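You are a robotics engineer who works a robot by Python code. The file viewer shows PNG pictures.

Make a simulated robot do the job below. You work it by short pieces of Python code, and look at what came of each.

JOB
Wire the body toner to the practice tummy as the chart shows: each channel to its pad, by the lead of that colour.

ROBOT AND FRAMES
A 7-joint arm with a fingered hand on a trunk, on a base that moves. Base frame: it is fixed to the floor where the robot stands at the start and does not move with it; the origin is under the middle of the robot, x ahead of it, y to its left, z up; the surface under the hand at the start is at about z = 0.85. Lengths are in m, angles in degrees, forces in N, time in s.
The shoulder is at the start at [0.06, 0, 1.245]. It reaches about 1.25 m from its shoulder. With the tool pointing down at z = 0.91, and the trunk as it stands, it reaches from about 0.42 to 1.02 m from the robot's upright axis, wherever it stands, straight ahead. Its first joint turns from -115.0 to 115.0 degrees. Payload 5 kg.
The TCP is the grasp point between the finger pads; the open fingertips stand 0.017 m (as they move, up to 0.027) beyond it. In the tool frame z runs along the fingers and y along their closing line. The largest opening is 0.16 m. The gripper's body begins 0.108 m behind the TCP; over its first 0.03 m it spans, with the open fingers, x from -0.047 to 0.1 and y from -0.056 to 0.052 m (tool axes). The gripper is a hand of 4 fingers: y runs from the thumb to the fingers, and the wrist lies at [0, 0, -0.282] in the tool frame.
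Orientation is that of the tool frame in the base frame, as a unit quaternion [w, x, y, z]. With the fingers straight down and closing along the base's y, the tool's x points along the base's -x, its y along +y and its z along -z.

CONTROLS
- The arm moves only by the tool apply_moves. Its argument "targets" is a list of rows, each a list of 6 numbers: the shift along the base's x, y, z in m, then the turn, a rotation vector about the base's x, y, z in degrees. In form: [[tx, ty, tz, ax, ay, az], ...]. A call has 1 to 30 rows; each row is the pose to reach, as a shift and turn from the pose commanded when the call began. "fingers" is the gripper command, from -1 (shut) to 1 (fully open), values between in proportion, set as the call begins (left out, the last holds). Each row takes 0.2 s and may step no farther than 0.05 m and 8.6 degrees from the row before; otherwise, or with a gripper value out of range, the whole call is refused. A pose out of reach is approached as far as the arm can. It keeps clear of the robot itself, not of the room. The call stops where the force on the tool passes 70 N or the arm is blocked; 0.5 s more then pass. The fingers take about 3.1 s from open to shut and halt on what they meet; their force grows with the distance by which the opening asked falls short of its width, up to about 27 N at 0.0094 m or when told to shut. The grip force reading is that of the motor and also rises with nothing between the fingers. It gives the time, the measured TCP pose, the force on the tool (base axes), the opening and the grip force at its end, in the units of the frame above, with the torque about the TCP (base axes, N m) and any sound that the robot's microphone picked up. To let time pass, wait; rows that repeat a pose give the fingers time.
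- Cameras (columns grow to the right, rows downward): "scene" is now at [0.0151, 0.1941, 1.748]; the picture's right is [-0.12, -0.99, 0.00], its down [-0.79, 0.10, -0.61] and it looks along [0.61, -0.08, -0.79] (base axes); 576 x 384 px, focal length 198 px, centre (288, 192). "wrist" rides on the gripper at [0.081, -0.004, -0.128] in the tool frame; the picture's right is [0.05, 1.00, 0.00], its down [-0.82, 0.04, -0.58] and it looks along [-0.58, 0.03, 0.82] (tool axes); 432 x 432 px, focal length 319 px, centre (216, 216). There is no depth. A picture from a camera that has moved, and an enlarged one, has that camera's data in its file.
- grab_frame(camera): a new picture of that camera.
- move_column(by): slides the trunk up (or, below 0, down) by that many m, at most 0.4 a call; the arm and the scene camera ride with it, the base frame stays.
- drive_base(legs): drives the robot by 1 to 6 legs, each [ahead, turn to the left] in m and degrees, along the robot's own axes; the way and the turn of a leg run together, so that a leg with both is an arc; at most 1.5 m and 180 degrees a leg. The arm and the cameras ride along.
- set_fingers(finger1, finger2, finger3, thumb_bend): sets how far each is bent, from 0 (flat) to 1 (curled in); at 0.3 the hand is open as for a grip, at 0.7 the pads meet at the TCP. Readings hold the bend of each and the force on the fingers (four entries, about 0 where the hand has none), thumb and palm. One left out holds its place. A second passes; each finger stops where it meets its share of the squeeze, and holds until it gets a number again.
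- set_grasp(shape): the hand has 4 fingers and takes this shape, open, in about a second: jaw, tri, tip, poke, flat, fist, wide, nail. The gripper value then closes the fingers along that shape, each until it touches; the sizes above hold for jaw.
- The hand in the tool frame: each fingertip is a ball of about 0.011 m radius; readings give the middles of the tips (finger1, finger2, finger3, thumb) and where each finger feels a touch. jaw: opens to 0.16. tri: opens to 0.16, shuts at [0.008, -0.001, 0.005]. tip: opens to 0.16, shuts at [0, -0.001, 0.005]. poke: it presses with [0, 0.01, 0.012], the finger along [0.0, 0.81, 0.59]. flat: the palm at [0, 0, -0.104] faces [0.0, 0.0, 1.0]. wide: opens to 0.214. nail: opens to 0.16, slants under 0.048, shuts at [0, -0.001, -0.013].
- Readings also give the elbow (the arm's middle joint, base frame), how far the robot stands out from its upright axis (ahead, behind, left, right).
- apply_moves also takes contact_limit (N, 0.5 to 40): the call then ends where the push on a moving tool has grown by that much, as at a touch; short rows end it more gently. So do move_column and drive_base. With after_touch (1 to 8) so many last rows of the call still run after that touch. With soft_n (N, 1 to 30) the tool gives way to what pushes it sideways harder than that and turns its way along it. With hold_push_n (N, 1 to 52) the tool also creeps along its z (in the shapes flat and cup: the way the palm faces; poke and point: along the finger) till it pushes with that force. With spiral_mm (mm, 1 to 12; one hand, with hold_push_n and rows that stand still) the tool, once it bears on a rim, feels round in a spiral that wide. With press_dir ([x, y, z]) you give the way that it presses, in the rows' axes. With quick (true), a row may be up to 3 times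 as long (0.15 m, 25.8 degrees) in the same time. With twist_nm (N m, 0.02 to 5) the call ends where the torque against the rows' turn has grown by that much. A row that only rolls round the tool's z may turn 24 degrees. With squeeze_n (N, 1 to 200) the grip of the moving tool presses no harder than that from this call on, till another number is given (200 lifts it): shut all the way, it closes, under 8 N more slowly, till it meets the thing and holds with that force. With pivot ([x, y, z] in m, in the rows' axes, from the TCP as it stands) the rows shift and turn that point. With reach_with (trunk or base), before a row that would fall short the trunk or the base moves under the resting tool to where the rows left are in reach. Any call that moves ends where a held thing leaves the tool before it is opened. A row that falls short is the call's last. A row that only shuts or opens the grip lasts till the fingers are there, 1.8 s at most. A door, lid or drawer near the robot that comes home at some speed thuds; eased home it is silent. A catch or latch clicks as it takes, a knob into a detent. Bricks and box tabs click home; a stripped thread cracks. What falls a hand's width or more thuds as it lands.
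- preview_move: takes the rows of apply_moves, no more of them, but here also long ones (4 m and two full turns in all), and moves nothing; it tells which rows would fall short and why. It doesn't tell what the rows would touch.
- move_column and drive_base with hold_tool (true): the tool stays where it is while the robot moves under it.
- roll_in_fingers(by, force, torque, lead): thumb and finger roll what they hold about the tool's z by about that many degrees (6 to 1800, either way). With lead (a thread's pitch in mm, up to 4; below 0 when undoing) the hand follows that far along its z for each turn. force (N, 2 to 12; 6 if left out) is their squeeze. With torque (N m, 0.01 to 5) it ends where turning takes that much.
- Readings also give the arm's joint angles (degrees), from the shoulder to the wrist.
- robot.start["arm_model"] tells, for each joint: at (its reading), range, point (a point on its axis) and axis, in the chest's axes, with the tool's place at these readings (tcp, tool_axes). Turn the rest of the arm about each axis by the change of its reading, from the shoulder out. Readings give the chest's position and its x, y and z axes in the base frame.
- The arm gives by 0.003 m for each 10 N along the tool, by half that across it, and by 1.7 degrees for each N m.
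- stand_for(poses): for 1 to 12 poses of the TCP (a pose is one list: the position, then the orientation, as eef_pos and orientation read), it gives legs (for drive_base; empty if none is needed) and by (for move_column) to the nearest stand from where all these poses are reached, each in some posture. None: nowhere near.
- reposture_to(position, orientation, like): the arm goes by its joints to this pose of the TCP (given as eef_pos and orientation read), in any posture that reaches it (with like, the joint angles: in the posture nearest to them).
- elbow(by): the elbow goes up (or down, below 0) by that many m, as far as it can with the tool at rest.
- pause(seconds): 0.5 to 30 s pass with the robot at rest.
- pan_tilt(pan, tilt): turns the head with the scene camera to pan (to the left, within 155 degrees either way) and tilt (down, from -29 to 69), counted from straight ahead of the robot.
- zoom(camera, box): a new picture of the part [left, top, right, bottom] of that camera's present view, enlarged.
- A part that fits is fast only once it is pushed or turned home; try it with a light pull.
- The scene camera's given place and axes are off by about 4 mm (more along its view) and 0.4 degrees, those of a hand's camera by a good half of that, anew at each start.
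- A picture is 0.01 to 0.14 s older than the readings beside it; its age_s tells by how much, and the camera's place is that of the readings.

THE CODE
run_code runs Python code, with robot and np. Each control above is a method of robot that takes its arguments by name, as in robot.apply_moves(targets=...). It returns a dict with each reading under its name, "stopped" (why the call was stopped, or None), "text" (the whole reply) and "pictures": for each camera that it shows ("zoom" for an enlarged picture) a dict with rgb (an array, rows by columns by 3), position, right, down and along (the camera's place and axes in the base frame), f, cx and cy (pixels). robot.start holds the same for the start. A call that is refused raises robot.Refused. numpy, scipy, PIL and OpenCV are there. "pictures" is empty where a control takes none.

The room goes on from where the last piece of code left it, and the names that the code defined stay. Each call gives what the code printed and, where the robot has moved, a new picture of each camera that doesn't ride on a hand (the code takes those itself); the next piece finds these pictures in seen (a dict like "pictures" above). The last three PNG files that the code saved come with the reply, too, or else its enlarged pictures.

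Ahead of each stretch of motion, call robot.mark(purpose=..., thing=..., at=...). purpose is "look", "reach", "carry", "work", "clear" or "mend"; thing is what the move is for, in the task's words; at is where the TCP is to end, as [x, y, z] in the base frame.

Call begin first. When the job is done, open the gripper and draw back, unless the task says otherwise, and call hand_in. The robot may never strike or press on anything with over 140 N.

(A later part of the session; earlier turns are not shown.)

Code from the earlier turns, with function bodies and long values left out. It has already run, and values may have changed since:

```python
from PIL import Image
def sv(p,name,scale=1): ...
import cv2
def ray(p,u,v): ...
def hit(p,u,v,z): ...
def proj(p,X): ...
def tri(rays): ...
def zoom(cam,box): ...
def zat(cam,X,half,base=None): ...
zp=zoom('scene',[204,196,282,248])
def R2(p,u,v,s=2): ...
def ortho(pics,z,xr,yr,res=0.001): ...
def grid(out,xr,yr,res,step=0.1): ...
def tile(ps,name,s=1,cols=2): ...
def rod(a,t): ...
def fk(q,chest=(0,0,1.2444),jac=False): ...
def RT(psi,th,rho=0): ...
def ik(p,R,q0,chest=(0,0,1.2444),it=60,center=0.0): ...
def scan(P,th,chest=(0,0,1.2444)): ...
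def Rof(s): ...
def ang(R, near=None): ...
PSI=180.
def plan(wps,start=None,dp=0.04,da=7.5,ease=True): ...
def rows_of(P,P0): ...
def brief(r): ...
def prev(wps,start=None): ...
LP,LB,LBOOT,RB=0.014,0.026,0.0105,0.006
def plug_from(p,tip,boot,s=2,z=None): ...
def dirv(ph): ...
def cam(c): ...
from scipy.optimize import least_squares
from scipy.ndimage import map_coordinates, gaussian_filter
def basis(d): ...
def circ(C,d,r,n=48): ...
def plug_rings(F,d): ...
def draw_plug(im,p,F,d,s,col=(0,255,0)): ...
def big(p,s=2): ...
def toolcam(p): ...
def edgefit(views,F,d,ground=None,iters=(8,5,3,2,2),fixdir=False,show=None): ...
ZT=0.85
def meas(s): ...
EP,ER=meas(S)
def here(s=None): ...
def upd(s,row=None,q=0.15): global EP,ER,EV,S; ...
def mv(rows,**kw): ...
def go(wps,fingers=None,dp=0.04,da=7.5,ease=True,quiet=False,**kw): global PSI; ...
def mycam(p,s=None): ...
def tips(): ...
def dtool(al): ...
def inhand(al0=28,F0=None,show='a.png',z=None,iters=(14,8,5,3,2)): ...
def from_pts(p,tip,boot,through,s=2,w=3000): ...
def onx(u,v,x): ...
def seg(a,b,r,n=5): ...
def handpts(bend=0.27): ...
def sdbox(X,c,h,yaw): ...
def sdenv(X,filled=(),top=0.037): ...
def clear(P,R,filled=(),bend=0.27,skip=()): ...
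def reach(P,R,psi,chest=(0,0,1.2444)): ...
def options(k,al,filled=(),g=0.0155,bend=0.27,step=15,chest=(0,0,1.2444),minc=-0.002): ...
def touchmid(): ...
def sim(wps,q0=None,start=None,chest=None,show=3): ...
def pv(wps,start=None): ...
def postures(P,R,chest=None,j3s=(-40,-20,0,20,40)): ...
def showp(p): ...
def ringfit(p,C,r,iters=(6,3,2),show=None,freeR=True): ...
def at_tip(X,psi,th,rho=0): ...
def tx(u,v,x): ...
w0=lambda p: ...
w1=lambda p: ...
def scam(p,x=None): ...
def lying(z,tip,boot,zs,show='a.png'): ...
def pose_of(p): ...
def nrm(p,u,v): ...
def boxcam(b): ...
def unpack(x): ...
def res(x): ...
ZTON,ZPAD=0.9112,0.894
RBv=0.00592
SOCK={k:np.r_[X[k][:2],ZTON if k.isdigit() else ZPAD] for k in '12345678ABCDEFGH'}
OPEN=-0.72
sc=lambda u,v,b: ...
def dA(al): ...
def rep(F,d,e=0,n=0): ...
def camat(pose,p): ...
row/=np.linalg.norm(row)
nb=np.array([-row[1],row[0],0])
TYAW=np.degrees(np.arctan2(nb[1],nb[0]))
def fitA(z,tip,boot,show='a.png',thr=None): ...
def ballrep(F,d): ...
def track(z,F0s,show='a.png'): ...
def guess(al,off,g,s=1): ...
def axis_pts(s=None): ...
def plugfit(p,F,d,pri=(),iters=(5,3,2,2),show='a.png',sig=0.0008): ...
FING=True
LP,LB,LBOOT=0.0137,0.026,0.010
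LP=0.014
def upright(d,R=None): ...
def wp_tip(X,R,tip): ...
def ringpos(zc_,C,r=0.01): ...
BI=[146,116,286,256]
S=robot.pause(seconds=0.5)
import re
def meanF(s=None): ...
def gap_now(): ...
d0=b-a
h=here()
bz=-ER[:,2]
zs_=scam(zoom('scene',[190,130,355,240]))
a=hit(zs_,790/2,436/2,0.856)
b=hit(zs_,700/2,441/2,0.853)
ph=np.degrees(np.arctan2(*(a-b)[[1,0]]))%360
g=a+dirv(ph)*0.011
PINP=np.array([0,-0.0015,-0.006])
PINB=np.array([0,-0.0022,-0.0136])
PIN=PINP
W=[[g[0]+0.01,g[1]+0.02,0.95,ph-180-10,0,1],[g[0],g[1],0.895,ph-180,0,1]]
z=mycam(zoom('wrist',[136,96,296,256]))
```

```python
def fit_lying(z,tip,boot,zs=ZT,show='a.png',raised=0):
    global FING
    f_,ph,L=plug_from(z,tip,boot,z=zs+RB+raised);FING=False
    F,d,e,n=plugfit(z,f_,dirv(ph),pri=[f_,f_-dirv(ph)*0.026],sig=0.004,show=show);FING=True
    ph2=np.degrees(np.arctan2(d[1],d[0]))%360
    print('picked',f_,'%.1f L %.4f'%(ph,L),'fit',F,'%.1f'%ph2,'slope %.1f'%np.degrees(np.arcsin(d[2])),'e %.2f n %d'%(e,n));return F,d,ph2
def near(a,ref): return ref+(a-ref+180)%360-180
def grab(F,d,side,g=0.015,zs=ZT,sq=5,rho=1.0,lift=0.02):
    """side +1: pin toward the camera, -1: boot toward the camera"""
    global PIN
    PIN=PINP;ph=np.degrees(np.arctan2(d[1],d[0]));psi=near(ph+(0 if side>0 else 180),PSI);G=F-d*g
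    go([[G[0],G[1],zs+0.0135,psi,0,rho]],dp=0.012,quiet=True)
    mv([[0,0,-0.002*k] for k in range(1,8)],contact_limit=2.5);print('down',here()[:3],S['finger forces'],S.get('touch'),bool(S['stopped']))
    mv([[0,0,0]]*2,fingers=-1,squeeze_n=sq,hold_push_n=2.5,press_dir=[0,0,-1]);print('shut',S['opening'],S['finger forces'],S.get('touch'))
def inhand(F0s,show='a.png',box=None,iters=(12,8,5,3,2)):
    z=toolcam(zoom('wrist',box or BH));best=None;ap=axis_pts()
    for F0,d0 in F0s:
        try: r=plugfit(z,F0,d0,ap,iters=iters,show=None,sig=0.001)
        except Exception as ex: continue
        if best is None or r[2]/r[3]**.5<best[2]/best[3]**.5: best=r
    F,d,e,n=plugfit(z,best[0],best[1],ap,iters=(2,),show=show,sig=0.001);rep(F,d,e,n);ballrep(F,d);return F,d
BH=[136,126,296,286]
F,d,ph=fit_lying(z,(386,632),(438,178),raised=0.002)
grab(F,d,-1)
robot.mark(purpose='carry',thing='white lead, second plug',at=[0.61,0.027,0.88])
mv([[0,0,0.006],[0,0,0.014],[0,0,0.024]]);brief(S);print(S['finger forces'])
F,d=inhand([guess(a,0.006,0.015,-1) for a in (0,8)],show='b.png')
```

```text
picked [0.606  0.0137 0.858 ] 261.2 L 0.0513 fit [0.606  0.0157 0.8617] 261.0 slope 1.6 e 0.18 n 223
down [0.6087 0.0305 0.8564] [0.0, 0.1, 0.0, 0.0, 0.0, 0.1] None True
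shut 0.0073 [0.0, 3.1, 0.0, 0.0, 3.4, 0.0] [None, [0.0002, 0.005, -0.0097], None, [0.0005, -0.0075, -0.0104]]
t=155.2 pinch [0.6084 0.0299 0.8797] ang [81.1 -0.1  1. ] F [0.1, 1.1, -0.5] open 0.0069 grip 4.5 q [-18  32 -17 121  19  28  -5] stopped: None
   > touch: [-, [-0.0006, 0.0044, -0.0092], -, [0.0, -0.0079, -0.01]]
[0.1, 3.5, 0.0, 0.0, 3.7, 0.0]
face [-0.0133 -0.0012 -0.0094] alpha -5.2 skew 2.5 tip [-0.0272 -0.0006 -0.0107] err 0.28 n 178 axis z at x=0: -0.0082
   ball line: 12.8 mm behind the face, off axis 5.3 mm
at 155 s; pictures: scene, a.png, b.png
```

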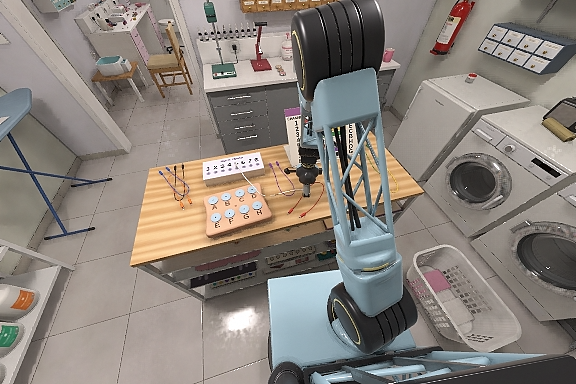

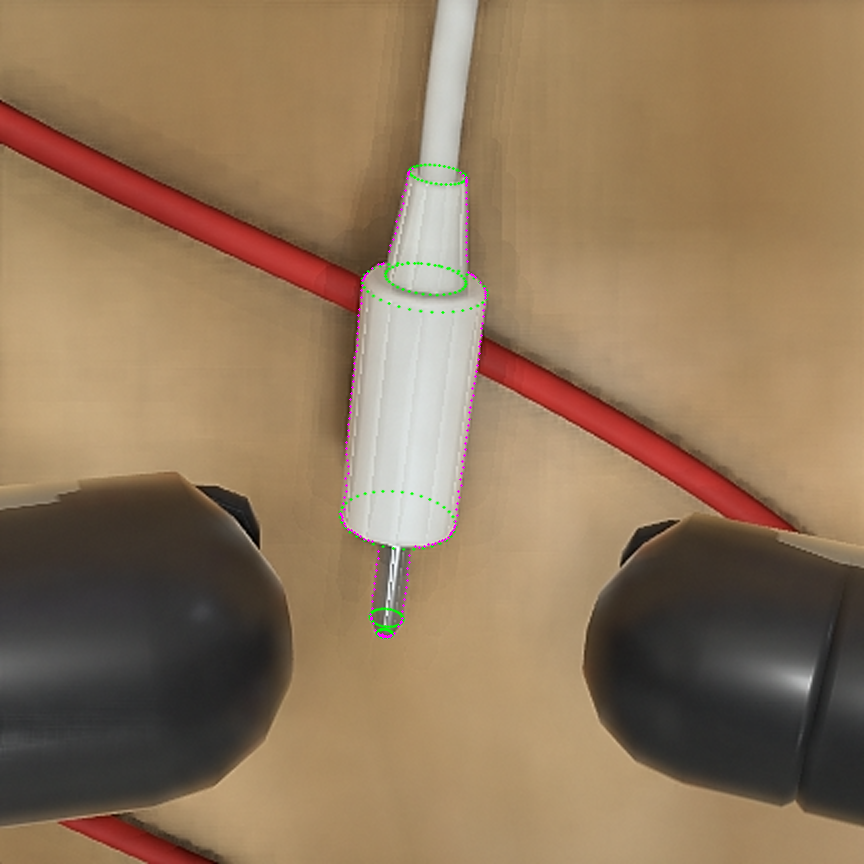

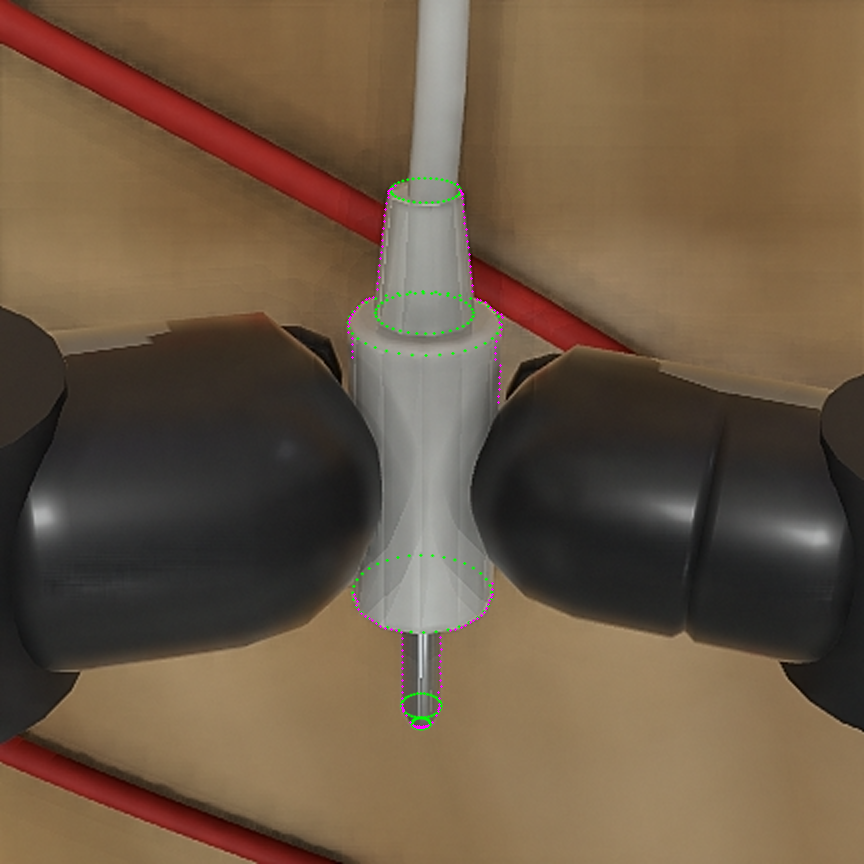

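```python
Fh,dh=F,d
UP=np.array([0,0,1.])
TCEN=SOCK['8']+nb*0.029-row*0.1262
MC=np.mean([SOCK[k] for k in 'ABCDEFGH'],0);MYAW=np.degrees(np.arctan2(*(SOCK['A']-SOCK['E'])[[1,0]]));print(MC,MYAW,[((hit(scam(zp),u/2,v/2,0.885)-MC)@rod(UP,np.radians(MYAW)))[:2] for u,v in [(88,215),(480,78),(868,10),(1030,450),(600,590),(138,715)]])
FILLED=['5']
def sdenv(X,filled=None,top=0.037):
    filled=FILLED if filled is None else filled
    D={'table':sdbox(X,np.array([0.71,0.15,0.45]),np.array([0.28,0.71,0.4]),8.3),
       'toner':sdbox(X,np.r_[TCEN[:2],0.85],np.array([0.065,0.156,ZTON-0.85]),TYAW),
       'tummy':sdbox(X,np.r_[(MC-dirv(MYAW)*0.017)[:2],0.85],np.array([0.103,0.142,0.04]),MYAW)}
    Q=(X-[0.918,-0.127,0.85])@rod(UP,np.radians(7.3))
    D['chart']=np.maximum(np.abs(Q[:,1])-0.212,np.abs(Q[:,0])*0.953+Q[:,2]*0.302-0.092)
    for k in filled:
        s=SOCK[k];D['plug'+k]=np.hypot(np.linalg.norm(X[:,:2]-s[:2],axis=1),np.maximum(X[:,2]-s[2]-top+0.004,0))-0.006
    return D
def clear(P,R,filled=None,bend=0.27,skip=()):
    H,nm=handpts(bend);X=P+H[:,:3]@R.T;best=(9,'')
    tipz=(np.abs(H[:,1])<0.045)&(H[:,2]>-0.025)&(np.abs(H[:,0])<0.01)
    for k,v in sdenv(X,filled).items():
        if k in skip: continue
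        v=v-H[:,3]
        if k in('toner','tummy','table'): v=np.where(tipz,v+0.012,v)
        i=v.argmin()
        if v[i]<best[0]: best=(round(float(v[i]),4),nm[i]+'/'+k)
    return best
def check(wps,bend=0.2,start=None,q0=None,pvw=True):
    P,P0=plan(wps,start,ease=False);q=np.array(S['joint angles'] if q0 is None else q0,float);cl=[];Q=[];worst=0
    for p in P:
        R=RT(*p[3:]);t=p[:3]-R@PIN;q,n=ik(t,R,q,S['chest position']);Q.append(q);worst=max(worst,n);cl.append(clear(t,R,bend=bend))
    Q=np.array(Q);i=int(np.argmin([c[0] for c in cl]))
    print('clear min',cl[i],'at row',i+1,'of',len(P),'end',cl[-1],'| q end',np.round(q).astype(int),'max dq',np.abs(np.diff(Q,axis=0)).max().round() if len(Q)>1 else 0,'ik err %.4f'%worst,'elbow',fk(q,S['chest position'],True)[3][3].round(2))
    return (pv(wps,start) if pvw else True) and cl[i][0]>0
AL=55
def ridge(side,s=0.06):
    """side -1: right edge (boot toward the camera); +1: left edge"""
    o=row if side<0 else -row;E=(SOCK['8'] if side<0 else SOCK['1'])+nb*s+o*0.029;b=(o+UP)/2**.5
    return E,b,([TYAW+180,-AL,45] if side<0 else [TYAW,AL,45])
PIN=PINB
E,b,o3=ridge(-1);R=RT(*o3);print(R@[-np.cos(np.radians(AL)),0,np.sin(np.radians(AL))],R[:,1],b)
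W=[[0.66,0.07,0.96,105,-12,8],[0.79,0.17,0.985,160,-40,32],list(E+b*0.036)+o3]
check(W);print(clear(E+b*0.006-R@PIN,R))
```

```text
[0.5643 0.3702 0.894 ] 12.486078503217767 [array([0.0805, 0.1384]), array([ 0.0921, -0.002 ]), array([ 0.0739, -0.1426]), array([-0.1199, -0.1447]), array([-0.1209, -0.0001]), array([-0.1134,  0.1444])]
[ 0.9898  0.1428 -0.    ] [-0.1009  0.6999  0.7071] [ 0.1009 -0.6999  0.7071]
clear min (0.0225, 'palm/chart') at row 15 of 15 end (0.0225, 'palm/chart') | q end [-22  47 -18 113 -36 -54 -14] max dq 9.0 ik err 0.0000 elbow [0.43 0.13 1.45]
[  0.855   0.21    0.937 188.208 -55.     45.   ] 15 rows: every row is in reach
(0.0175, 'th/toner')
at 155 s; pictures: scene
```

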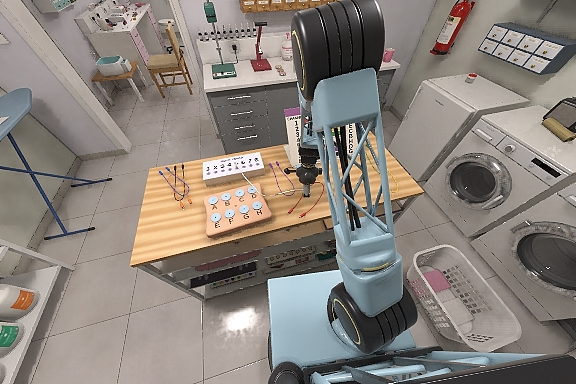

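```python
E,b,o3=ridge(-1,0.05)
robot.mark(purpose='work',thing='white plug, turned in the pinch on the toner edge',at=[float(v) for v in E+b*0.01])
W=[[0.66,0.07,0.96,105,-12,8],[0.785,0.175,0.98,160,-40,32],list(E+b*0.034)+o3]
if check(W): go(W,dp=0.03,da=7)
zr=mycam(cam('wrist'));im=big(zr)
for t in np.arange(-0.09,0.05,0.005):
    q=proj(zr,E+nb*t)*2;cv2.circle(im,(int(q[0]),int(q[1])),2,(255,0,0),-1)
Image.fromarray(im).save('a.png')
F,d=inhand([(Fh,dh)],show='b.png')
```

```text
clear min (0.0237, 'palm/chart') at row 15 of 15 end (0.0237, 'palm/chart') | q end [-23  47 -20 114 -35 -56 -13] max dq 9.0 ik err 0.0000 elbow [0.43 0.14 1.45]
[  0.844   0.21    0.935 188.208 -55.     45.   ] 15 rows: every row is in reach
t=159.2 pinch [0.8445 0.2102 0.9344] ang [188.2 -54.9  44.9] F [-0.6, -0.1, -0.5] open 0.0068 grip 4.6 q [-23  47 -20 114 -35 -55 -14] stopped: None
   > touch: [-, [0.0007, 0.0044, -0.0087], -, [0.0004, -0.0073, -0.0104]]
face [-0.0132 -0.0008 -0.0086] alpha -2.4 skew 2.3 tip [-0.0272 -0.0002 -0.0092] err 0.41 n 165 axis z at x=0: -0.0081
   ball line: 12.9 mm behind the face, off axis 5.5 mm
at 160 s; pictures: scene, a.png, b.png
```

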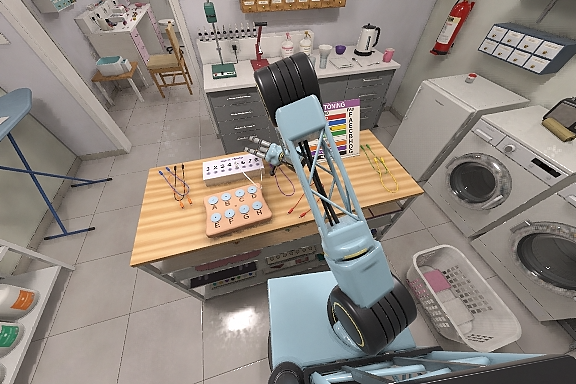

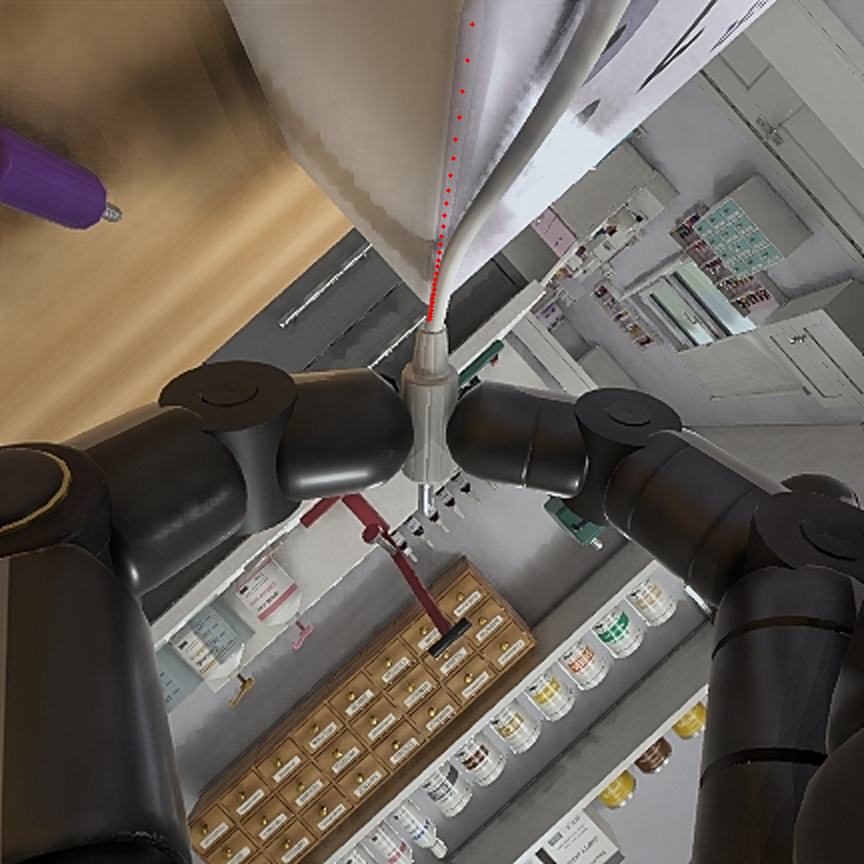

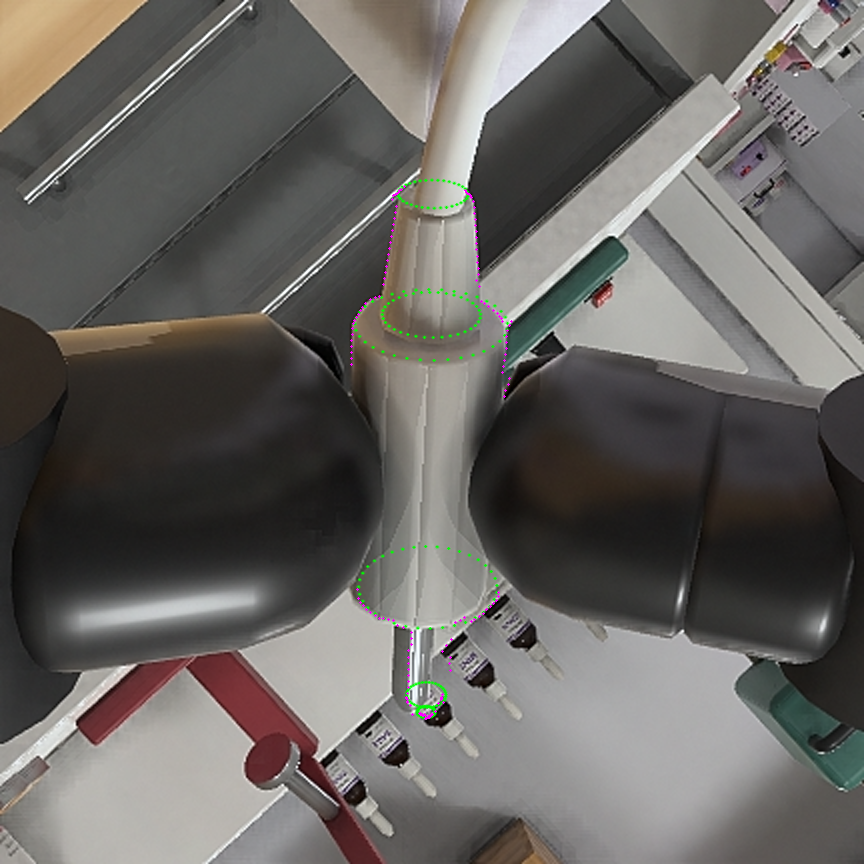

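```python
mv([list(-b*x) for x in (0.004,0.008,0.011,0.014,0.017,0.020)])
brief(S);print(S['finger forces'],'dist',(here()[:3]-E)@b)
sv(zoom('wrist',BH),'a.png',2)
mv([list(-b*0.0018*k) for k in range(1,8)],contact_limit=10)
brief(S);print(S['finger forces'],'dist',(here()[:3]-E)@b,'F b/lat',np.array(S['wrist_force'])@np.c_[b,ER[:,1]],axis_pts())
sv(zoom('wrist',BH),'b.png',2)
```

```text
t=161.0 pinch [0.8427 0.2238 0.9207] ang [188.2 -54.8  44.9] F [2.7, -1.6, 2.4] open 0.0054 grip 5.3 q [-24  49 -19 114 -33 -56 -15] stopped: None
   > touch: [-, [0.0024, 0.0041, -0.0052], -, [0.0028, -0.0081, -0.0045]]
[0.1, 4.1, 0.0, 0.0, 4.0, 0.0] dist 0.013760850556756986
t=163.0 pinch [0.8425 0.2263 0.9186] ang [188.1 -54.7  44.9] F [0.7, -4.6, 2.7] open 0.0063 grip 4.7 q [-24  49 -19 114 -33 -56 -15] stopped: stopped in row 7: the force on the tool changed by as much as was asked; the commanded pose now lies on the row's line, as far along as the tool got
   > touch: [-, [0.0011, 0.0049, -0.0115], -, [0.0025, -0.0072, -0.0116]]
   > stopped in row 7: the force on the tool changed by as much as was asked; the commanded pose now lies on the row's line, as far along as the tool got
[0.0, 5.0, 0.0, 0.0, 6.9, 0.0] dist 0.010512796163210106 F b/lat [ 5.1992 -1.3941] [array([ 0.0024, -0.001 , -0.0115]), array([ 0.0038, -0.0015, -0.0102])]
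at 163 s; pictures: scene, a.png, b.png
```

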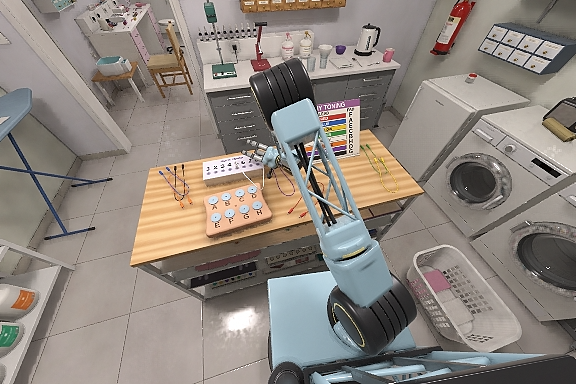

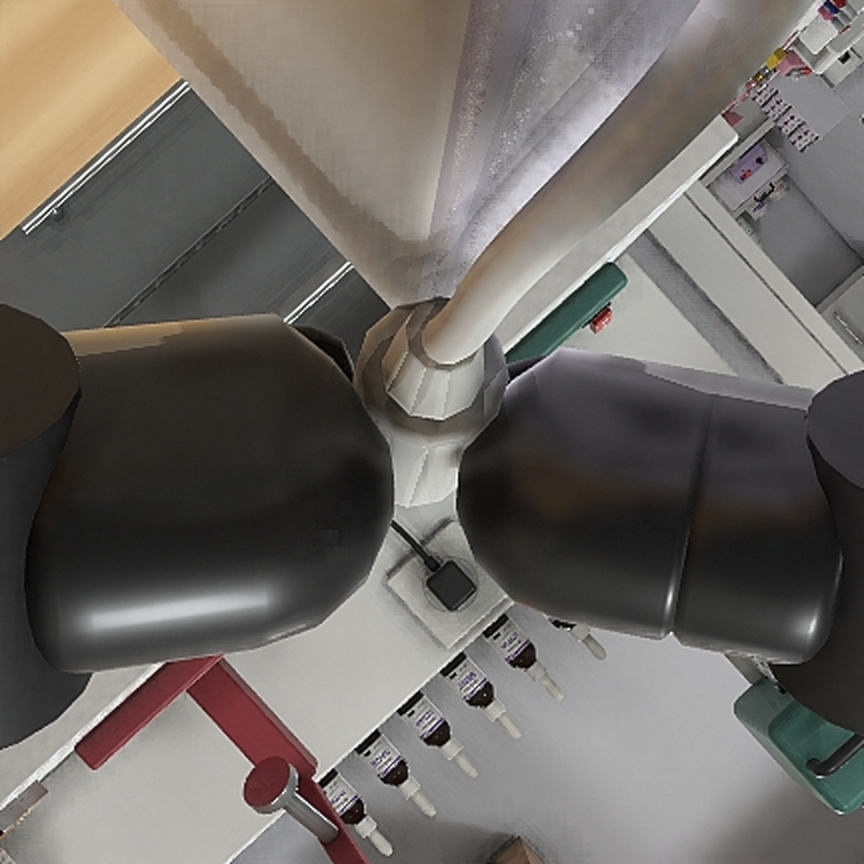

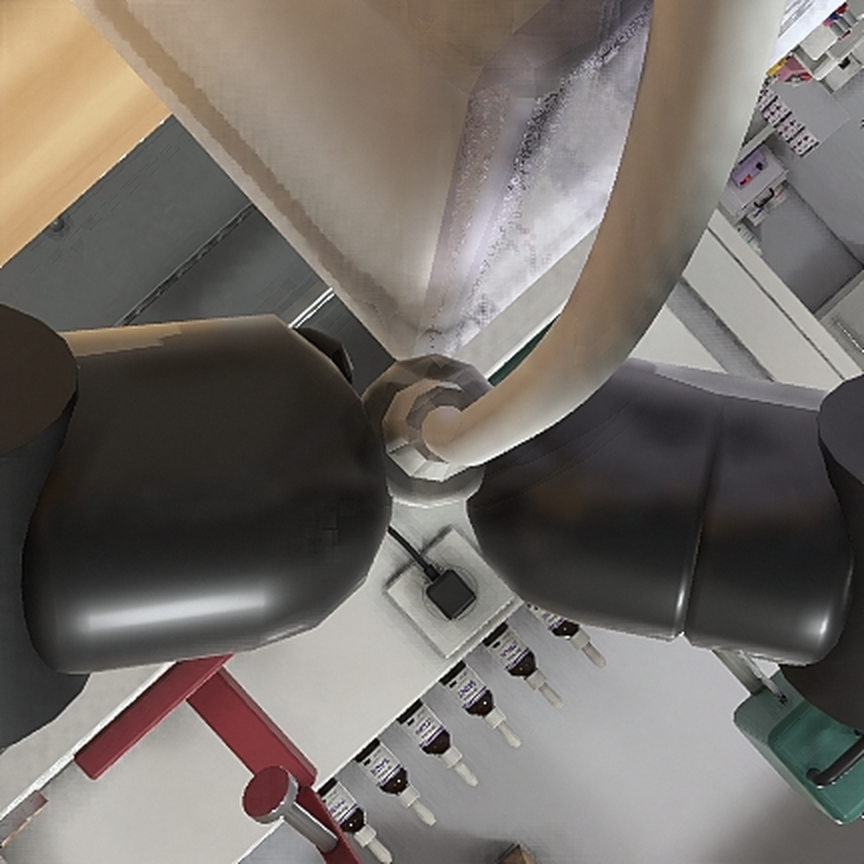

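```python
mv([list(-b*0.0018*k) for k in range(1,6)]+[list(-b*0.009)])
brief(S);print(S['finger forces'],'F b/lat',np.array(S['wrist_force'])@np.c_[b,ER[:,1]],axis_pts());upd(S);print('dist',(here()[:3]-E)@b)
sv(zoom('wrist',[176,166,256,246]),'b.png',2)
```

```text
t=164.3 pinch [0.8422 0.2298 0.9155] ang [188.1 -54.8  44.8] F [2.6, -9.7, 8.8] open 0.0078 grip 5.1 q [-24  49 -19 114 -32 -56 -15] stopped: None
   > touch: [-, [-0.0005, 0.0064, -0.0119], -, [0.0041, -0.007, -0.0079]]
[0.0, 7.6, 0.0, 0.0, 11.1, 0.1] F b/lat [13.2737 -0.8842] [array([-0.0008,  0.0004, -0.0125]), array([ 0.0063, -0.0021, -0.0052])]
dist 0.006284819133792188
at 164 s; pictures: scene, b.png
```

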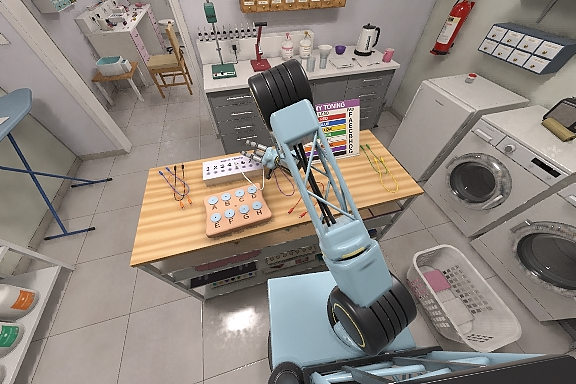

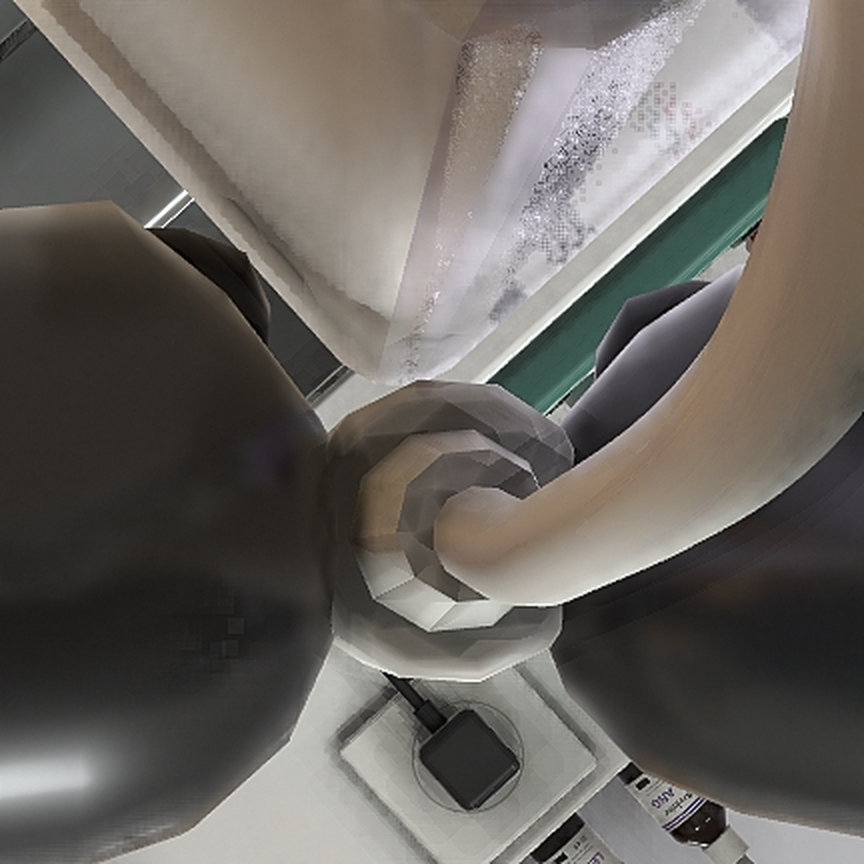

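```python
robot.mark(purpose='carry',thing='white lead, second plug to pad B',at=[0.603,0.42,0.92])
R=RT(105,35);dB=dtool(55);Fg=PINB+dB*0.018;TIP=Fg+dB*LP
w_=list(SOCK['B']+[0,0,0.02]+R@(PINB-TIP))+[105,35,0]
W=[list(E+b*0.03)+o3,[0.79,0.25,1.02,165,-25,30],[0.67,0.37,1.02,118,22,5],w_]
sim(W,show=2)
if check(W,bend=0.27):
    go(W,dp=0.025,da=6.5,fingers=-1,squeeze_n=20)
    print(S['finger forces'],axis_pts())
    sv(cam('wrist'),'a.png',2);zi=zoom('wrist',[176,166,256,246]);sv(zi,'b.png',2);sv(zoom('scene',[190,130,310,230]),'c.png',2)
```

```text
1 [  0.84   0.21   0.95 187.33 -53.8   44.41] [-23  45 -19 115 -36 -53 -13] 0.0000 elbow [0.42 0.14 1.46]
3 [  0.81   0.23   1.   175.55 -38.14  36.63] [-25  34 -17 114 -53 -29   3] 0.0000 elbow [0.35 0.12 1.53]
5 [  0.79   0.25   1.02 163.73 -23.56  29.25] [ -21   29   -6  110 -111  -13   65] 0.0000 elbow [0.32 0.1  1.55]
7 [  0.76   0.28   1.02 151.81 -10.83  22.36] [ -41   33  -28  104 -133  -30  102] 0.0000 elbow [0.3  0.18 1.54]
9 [  0.73   0.31   1.02 140.21   0.62  15.93] [ -46   36  -34   99 -138  -44  120] 0.0000 elbow [0.3  0.22 1.52]
11 [  0.71   0.34   1.02 129.01  11.31  10.12] [ -47   38  -35   95 -136  -55  132] 0.0000 elbow [0.31 0.23 1.51]
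13 [  0.67   0.37   1.02 118.27  21.73   5.11] [ -46   38  -33   96 -130  -61  141] 0.0000 elbow [0.31 0.23 1.51]
15 [  0.63   0.4    0.98 108.81  31.19   1.34] [ -45   39  -28  103 -119  -58  141] 0.0000 elbow [0.32 0.23 1.5 ]
16 [  0.61   0.41   0.95 105.    35.    -0.  ] [ -43   40  -25  106 -112  -56  138] 0.0000 elbow [0.33 0.23 1.5 ]
clear min (0.0148, 'f3/toner') at row 16 of 16 end (0.0148, 'f3/toner') | q end [ -43   40  -25  106 -112  -56  138] max dq 43.0 ik err 0.0001 elbow [0.33 0.23 1.5 ]
[  0.605   0.413   0.946 105.     35.      0.   ] 16 rows: every row is in reach
t=169.6 pinch [0.6037 0.4166 0.9421] ang [105.   34.9   0.2] F [0.5, 0.6, 0.5] open 0.0052 grip 9.0 q [ -43   40  -24  107 -111  -55  138] stopped: None
   > touch: [-, [0.0005, 0.0045, -0.0112], -, [0.0025, -0.0069, -0.0124]]
[0.0, 9.6, 0.0, 0.1, 9.3, 0.1] [array([ 0.0008, -0.0015, -0.0109]), array([ 0.0041, -0.0013, -0.0109])]
at 170 s; pictures: scene, a.png, b.png, c.png
```

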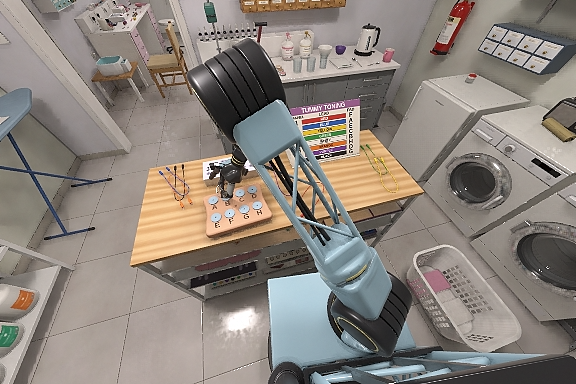

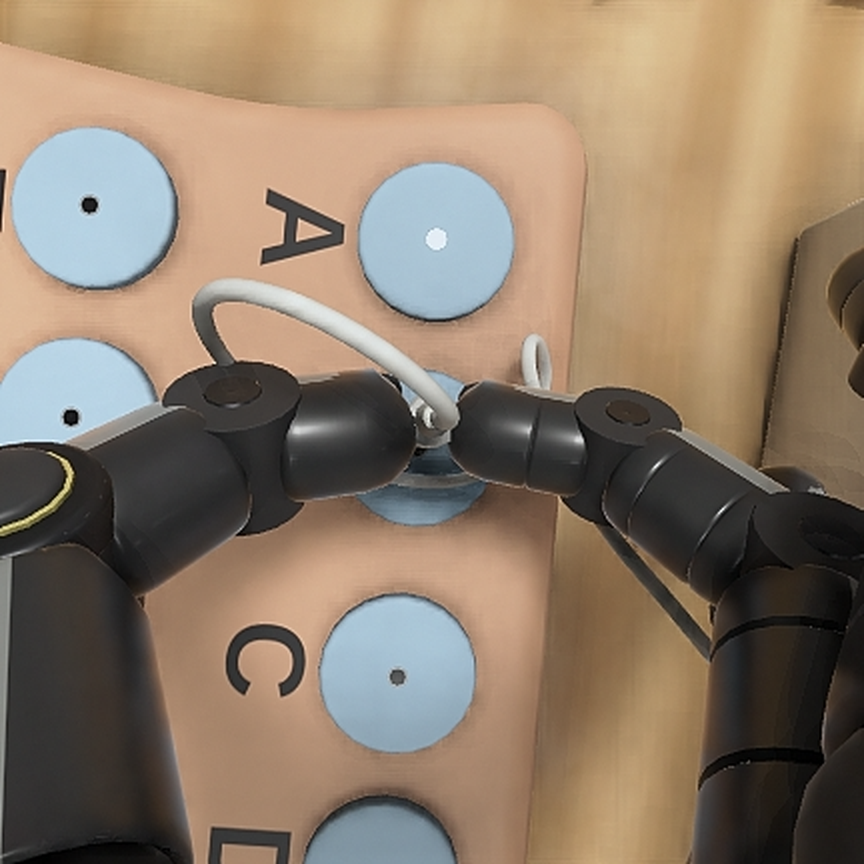

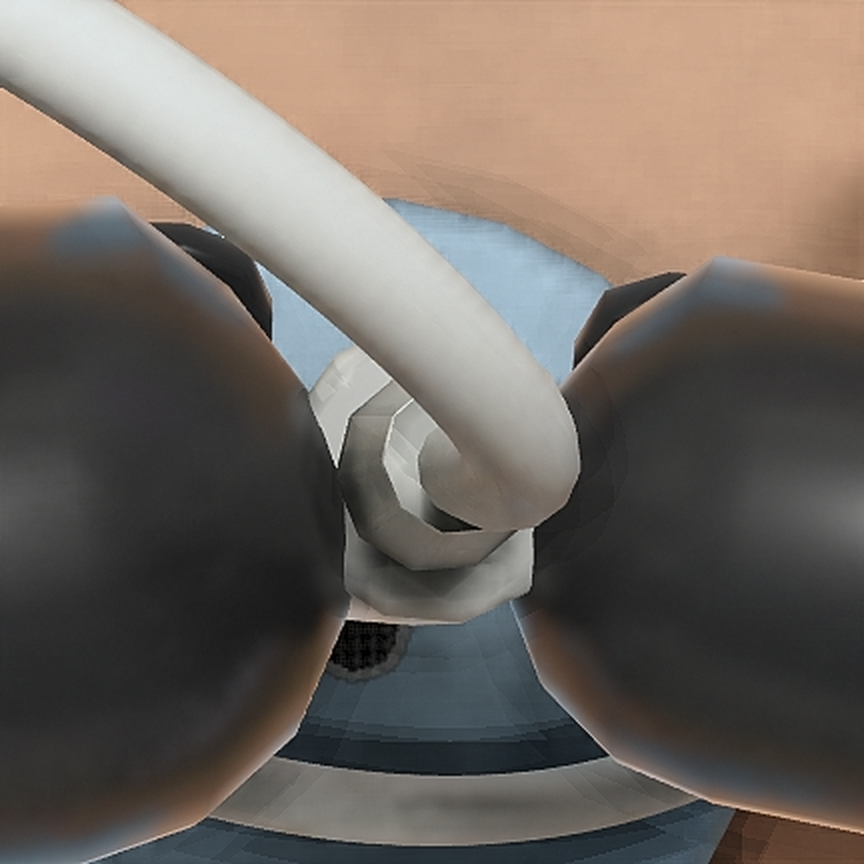

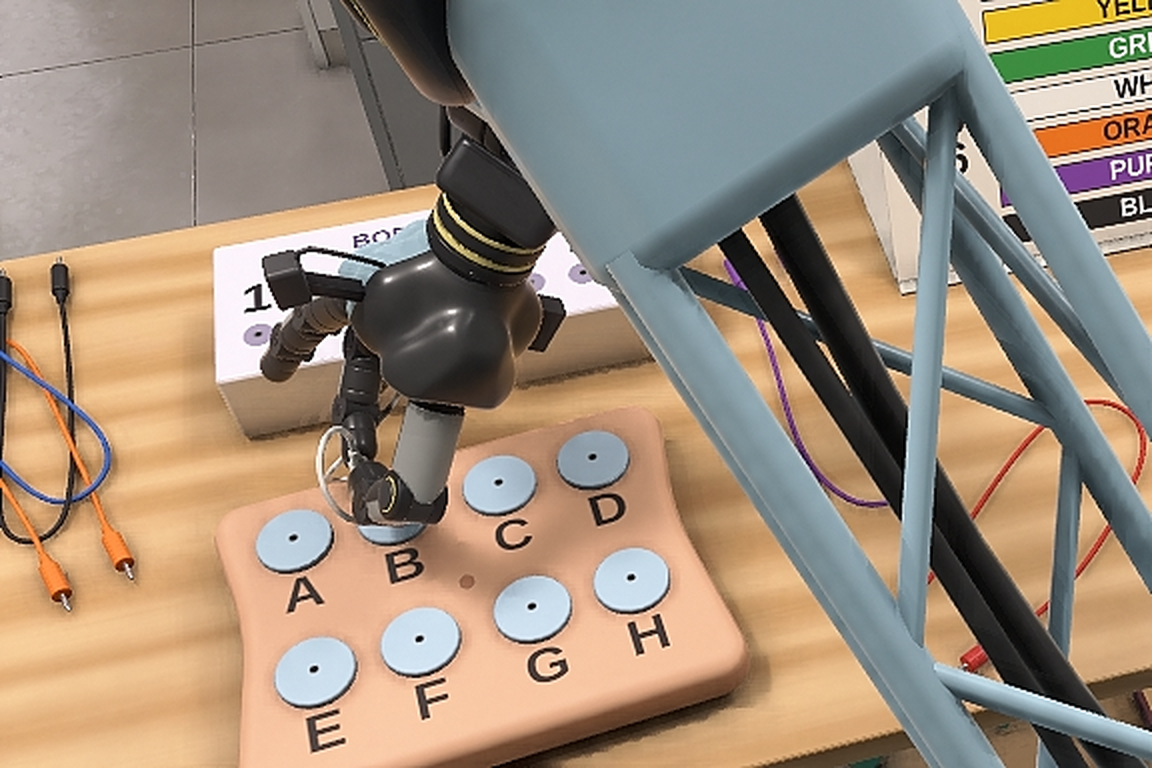

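```python
RIMS=[(-LB-LBOOT+0.0003,0.00275),(-LB,0.0039),(-LB+0.0009,0.0060)]
def gon(C,d,r,roll,per=5):
    a=np.cross(d,[0,1.,0]);a/=np.linalg.norm(a);b_=np.cross(d,a);t=roll+np.arange(13)*np.pi/6
    V=np.outer(np.cos(t),a)+np.outer(np.sin(t),b_);f=(np.arange(per)+.5)/per
    P=(V[:-1,None]*(1-f)[None,:,None]+V[1:,None]*f[None,:,None]).reshape(-1,3);T=np.repeat(V[1:]-V[:-1],per,0)
    return C+r*P,T
def rimfit(p,cend,cbase,gb=0.019,show='a.png',iters=(4,3,2,1.5),s=2):
    """end-on fit; cend, cbase: picked middles of the boot's end and base; gb: ball line this far behind the face"""
    im=gaussian_filter(np.asarray(p['rgb']).astype(float),(0.7,0.7,0));im=np.log(im+25)*60
    o,r1=ray(p,cend[0]/s,cend[1]/s);_,r2=ray(p,cbase[0]/s,cbase[1]/s)
    D0=np.linalg.norm(PINB-o)-(LB-gb);B=o+r2*D0;Eb=o+r1*(D0-0.0097);d=(B-Eb)/np.linalg.norm(B-Eb);F=B+d*LB
    def search(F,d,roll,rad,rng):
        ob=[];sc=0
        for k,(t,r) in enumerate(RIMS):
            P,T=gon(F+d*t,d,rad[k],roll);uv=proj(p,P);Tn=proj(p,P+T*1e-5)-uv;N=np.c_[Tn[:,1],-Tn[:,0]];N/=np.linalg.norm(N,axis=1)[:,None]
            ss=np.arange(-rng-1,rng+1.01,0.25);Q=uv[:,None]+ss[None,:,None]*N[:,None]
            v=np.stack([map_coordinates(im[...,c],[Q[...,1]-.5,Q[...,0]-.5],order=1,mode='nearest') for c in range(3)],-1);gr=np.linalg.norm(v[:,8:]-v[:,:-8],axis=2);kb=gr.argmax(1)
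            for i in range(len(P)):
                if gr[i,kb[i]]>5 and 0<kb[i]<gr.shape[1]-1: ob.append((k,i,N[i],uv[i]+N[i]*ss[4+kb[i]],min(1,gr[i,kb[i]]/20)**.5))
        return ob
    best=None
    for roll in np.radians([0,6,12,18,24]):
        Fk,dk,rl,rad=F.copy(),d.copy(),roll,np.array([r for t,r in RIMS])
        for rng in iters:
            ob=search(Fk,dk,rl,rad,rng);K,I,N,Q,w_=[np.array([x[i] for x in ob]) for i in range(5)];a,b_=basis(dk);Bk=Fk-dk*LB
            def un(x):
                d2=dk+a*x[3]+b_*x[4];d2/=np.linalg.norm(d2);return Bk+x[:3]+d2*LB,d2,rl+x[5],np.array([r for t,r in RIMS])*(1+x[6:])
            def res(x):
                F2,d2,r2_,rd=un(x);U=np.stack([proj(p,gon(F2+d2*t,d2,rd[k],r2_)[0]) for k,(t,r) in enumerate(RIMS)])
                r=w_*((U[K,I]-Q)*N).sum(1);r=np.sign(r)*np.sqrt(np.log1p((r/max(0.6,rng/3))**2))
                return np.r_[r,((F2-PINB)@d2-gb)/0.0015,x[6:]/[0.02,0.02,0.005]]
            sol=least_squares(res,np.zeros(9),x_scale=[1e-3]*3+[1e-2]*6);Fk,dk,rl,rad=un(sol.x)
        score=(w_*np.exp(-sol.fun[:len(K)]**2*2)).sum()
        if best is None or score>best[0]: best=(score,Fk,dk,rl,rad,Q)
    score,F,d,rl,rad,Q=best;o_=big(p)
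    for k,(t,r) in enumerate(RIMS):
        for q in proj(p,gon(F+d*t,d,rad[k],rl)[0])*2: cv2.circle(o_,(int(q[0]),int(q[1])),1,(0,255,0),-1)
    for q in proj(p,circ(F,d,RBv))*2: cv2.circle(o_,(int(q[0]),int(q[1])),1,(255,255,0),-1)
    for q in Q*2: cv2.circle(o_,(int(q[0]),int(q[1])),1,(255,0,255),-1)
    q=proj(p,F+d*LP)*2;cv2.drawMarker(o_,(int(q[0]),int(q[1])),(255,0,0),0,12)
    if show: Image.fromarray(o_).save(show)
    print('score %.0f'%score,'radii',rad);rep(F,d);ballrep(F,d);print('   world dir',ER@d);return F,d
F,d=rimfit(toolcam(zi),(455,462),(437,472),gb=0.018)
pw=mycam(cam('wrist'))
def holepos(k,box=26,show=None,r=0.0029):
    p=mycam(cam('wrist'));u,v=proj(p,SOCK[k]);z=mycam(zoom('wrist',[u-36,v-36,u+36,v+36]))
    c=ringfit(z,SOCK[k],r,iters=(16,8,4,2));return c,z
for k,uv in dict(A=(436,238),C=(397,677),E=(89,205),F=(71,417)).items(): print(k,hit(pw,uv[0]/2,uv[1]/2,ZPAD)-SOCK[k])
print('B',hit(mycam(zi),362/2,640/2,ZPAD)-SOCK['B'],'tip',EP+ER@(F+d*LP)-SOCK['B'])
```

```text
score 35 radii [0.0027 0.0039 0.006 ]
face [-0.0104 -0.0025  0.0049] alpha 52.4 skew -2.9 tip [-0.0189 -0.0033  0.016 ] err 0.00 n 0 axis z at x=0: -0.0086
   ball line: 21.1 mm behind the face, off axis 3.1 mm
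   world dir [-0.034  -0.0589 -0.9977]
A [-0.0018 -0.0007  0.    ]
C [-0.0017 -0.0015  0.    ]
E [-0.0016 -0.001   0.    ]
F [-0.0016 -0.001   0.    ]
B [-0.0012 -0.0019  0.    ] tip [-0.0029  0.0044  0.0131]
at 170 s; pictures: a.png
```

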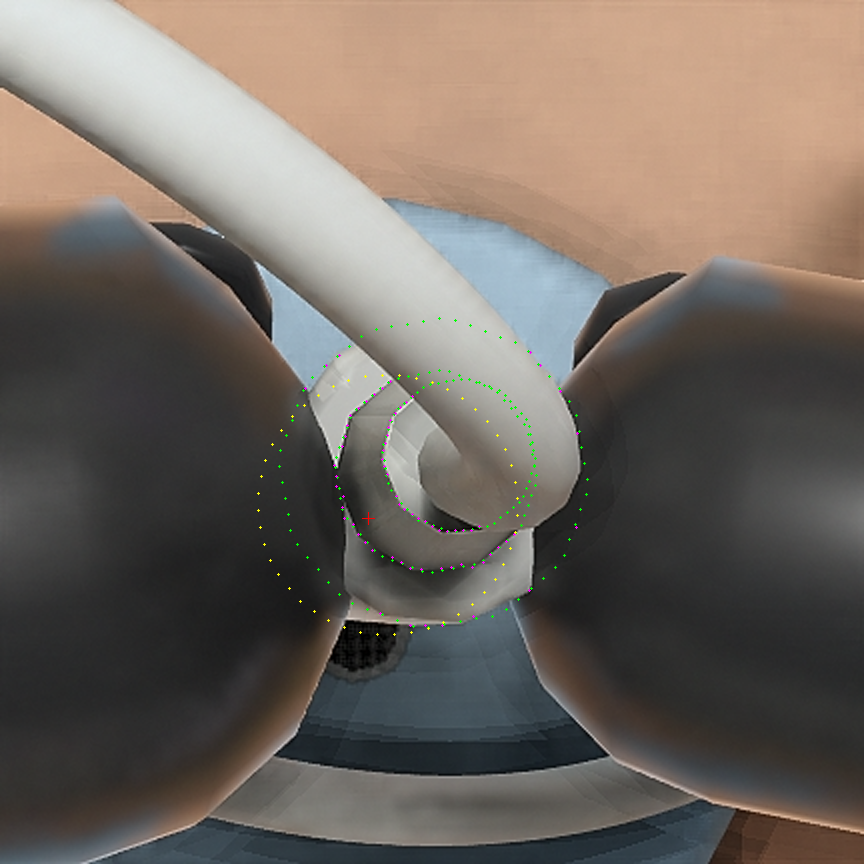

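```python
RIMS=[(-LB-LBOOT+0.0003,0.00272),(-LB,0.0039),(-LB+0.0009,0.0060),(-0.0003,0.0060)]
import inspect
def rimfit(p,cend,cbase,gb=0.019,show='a.png',iters=(4,3,2,1.5),s=2,use=(0,1,2,3),init=None):
    im=gaussian_filter(np.asarray(p['rgb']).astype(float),(0.7,0.7,0));im=np.log(im+25)*60
    if init is None:
        o,r1=ray(p,cend[0]/s,cend[1]/s);_,r2=ray(p,cbase[0]/s,cbase[1]/s)
        D0=np.linalg.norm(PINB-o)-(LB-gb);B=o+r2*D0;Eb=o+r1*(D0-0.0097);d=(B-Eb)/np.linalg.norm(B-Eb);F=B+d*LB
    else: F,d=init
    R0_=np.array([r for t,r in RIMS])
    def search(F,d,roll,rad,rng):
        ob=[];hull=lambda k:proj(p,circ(F+d*RIMS[k][0],d,rad[k])).astype(np.float32)
        for k in use:
            P,T=gon(F+d*RIMS[k][0],d,rad[k],roll);uv=proj(p,P);Tn=proj(p,P+T*1e-5)-uv;N=np.c_[Tn[:,1],-Tn[:,0]];N/=np.linalg.norm(N,axis=1)[:,None]
            ss=np.arange(-rng-1,rng+1.01,0.25);Q=uv[:,None]+ss[None,:,None]*N[:,None]
            v=np.stack([map_coordinates(im[...,c],[Q[...,1]-.5,Q[...,0]-.5],order=1,mode='nearest') for c in range(3)],-1);gr=np.linalg.norm(v[:,8:]-v[:,:-8],axis=2);kb=gr.argmax(1)
            occ=[hull(j) for j in range(k)]
            for i in range(len(P)):
                if any(cv2.pointPolygonTest(h_,(float(uv[i,0]),float(uv[i,1])),True)>-1 for h_ in occ): continue
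                if k>=2 and abs(N[i,0])>0.85: continue
                if gr[i,kb[i]]>5 and 0<kb[i]<gr.shape[1]-1: ob.append((k,i,N[i],uv[i]+N[i]*ss[4+kb[i]],min(1,gr[i,kb[i]]/20)**.5))
        return ob
    best=None
    for roll in np.radians([0,6,12,18,24]):
        Fk,dk,rl,rad=F.copy(),d.copy(),roll,R0_.copy()
        for rng in iters:
            ob=search(Fk,dk,rl,rad,rng);K,I,N,Q,w_=[np.array([x[i] for x in ob]) for i in range(5)];a,b_=basis(dk);Bk=Fk-dk*LB
            def un(x):
                d2=dk+a*x[3]+b_*x[4];d2/=np.linalg.norm(d2);return Bk+x[:3]+d2*LB,d2,rl+x[5],R0_*(1+x[[6,7,8,8]])
            def res(x):
                F2,d2,r2_,rd=un(x);U=np.stack([proj(p,gon(F2+d2*t,d2,rd[k],r2_)[0]) for k,(t,r) in enumerate(RIMS)])
                r=w_*((U[K,I]-Q)*N).sum(1);r=np.sign(r)*np.sqrt(np.log1p((r/max(0.6,rng/3))**2))
                return np.r_[r,((F2-PINB)@d2-gb)/0.0015,x[6:]/[0.015,0.015,0.005]]
            sol=least_squares(res,np.zeros(9),x_scale=[1e-3]*3+[1e-2]*6);Fk,dk,rl,rad=un(sol.x)
        score=(w_*np.exp(-sol.fun[:len(K)]**2*2)).sum()
        if best is None or score>best[0]: best=(score,Fk,dk,rl,rad,Q)
    score,F,d,rl,rad,Q=best;o_=big(p)
    for k,(t,r) in enumerate(RIMS):
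        for q in proj(p,gon(F+d*t,d,rad[k],rl)[0])*2: cv2.circle(o_,(int(q[0]),int(q[1])),1,(0,255,0) if k<3 else (255,255,0),-1)
    for q in Q*2: cv2.circle(o_,(int(q[0]),int(q[1])),1,(255,0,255),-1)
    q=proj(p,F+d*LP)*2;cv2.drawMarker(o_,(int(q[0]),int(q[1])),(255,0,0),0,12)
    if show: Image.fromarray(o_).save(show)
    print('score %.0f'%score,'radii',rad);rep(F,d);ballrep(F,d);print('   world dir',ER@d);return F,d
F,d=rimfit(toolcam(zi),None,None,gb=0.019,init=(F,d),iters=(7,4,3,2,1.5))
```

```text
score 37 radii [0.0027 0.0039 0.006  0.006 ]
face [-0.0109 -0.0025  0.0061] alpha 52.9 skew -2.9 tip [-0.0193 -0.0032  0.0173] err 0.00 n 0 axis z at x=0: -0.0082
   ball line: 22.4 mm behind the face, off axis 3.2 mm
   world dir [-0.0361 -0.05   -0.9981]
at 170 s; pictures: a.png
```

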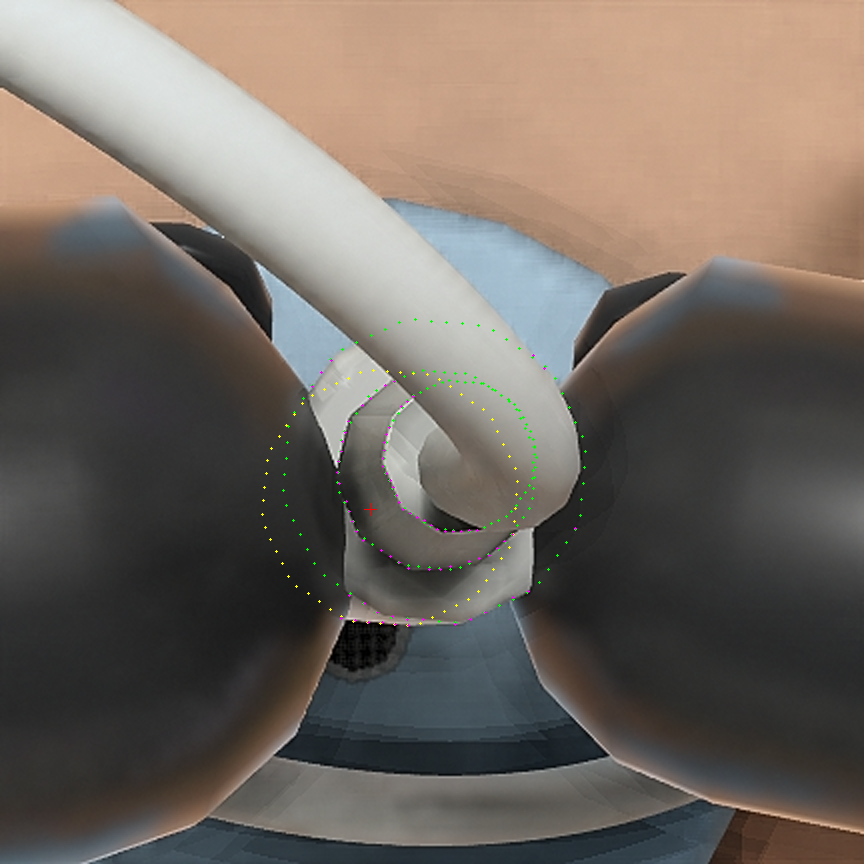

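```python
print(here(), PIN, F, d, FILLED)
z=zoom('wrist',[136,116,316,296]); sv(z,'w0.png',1)
```

```text
[  0.6037   0.4166   0.9421 104.9853  34.8796   0.1817] [ 0.     -0.0022 -0.0136] [-0.0109 -0.0025  0.0061] [-0.6026 -0.0509  0.7964] ['5']
at 170 s; pictures: w0.png
```

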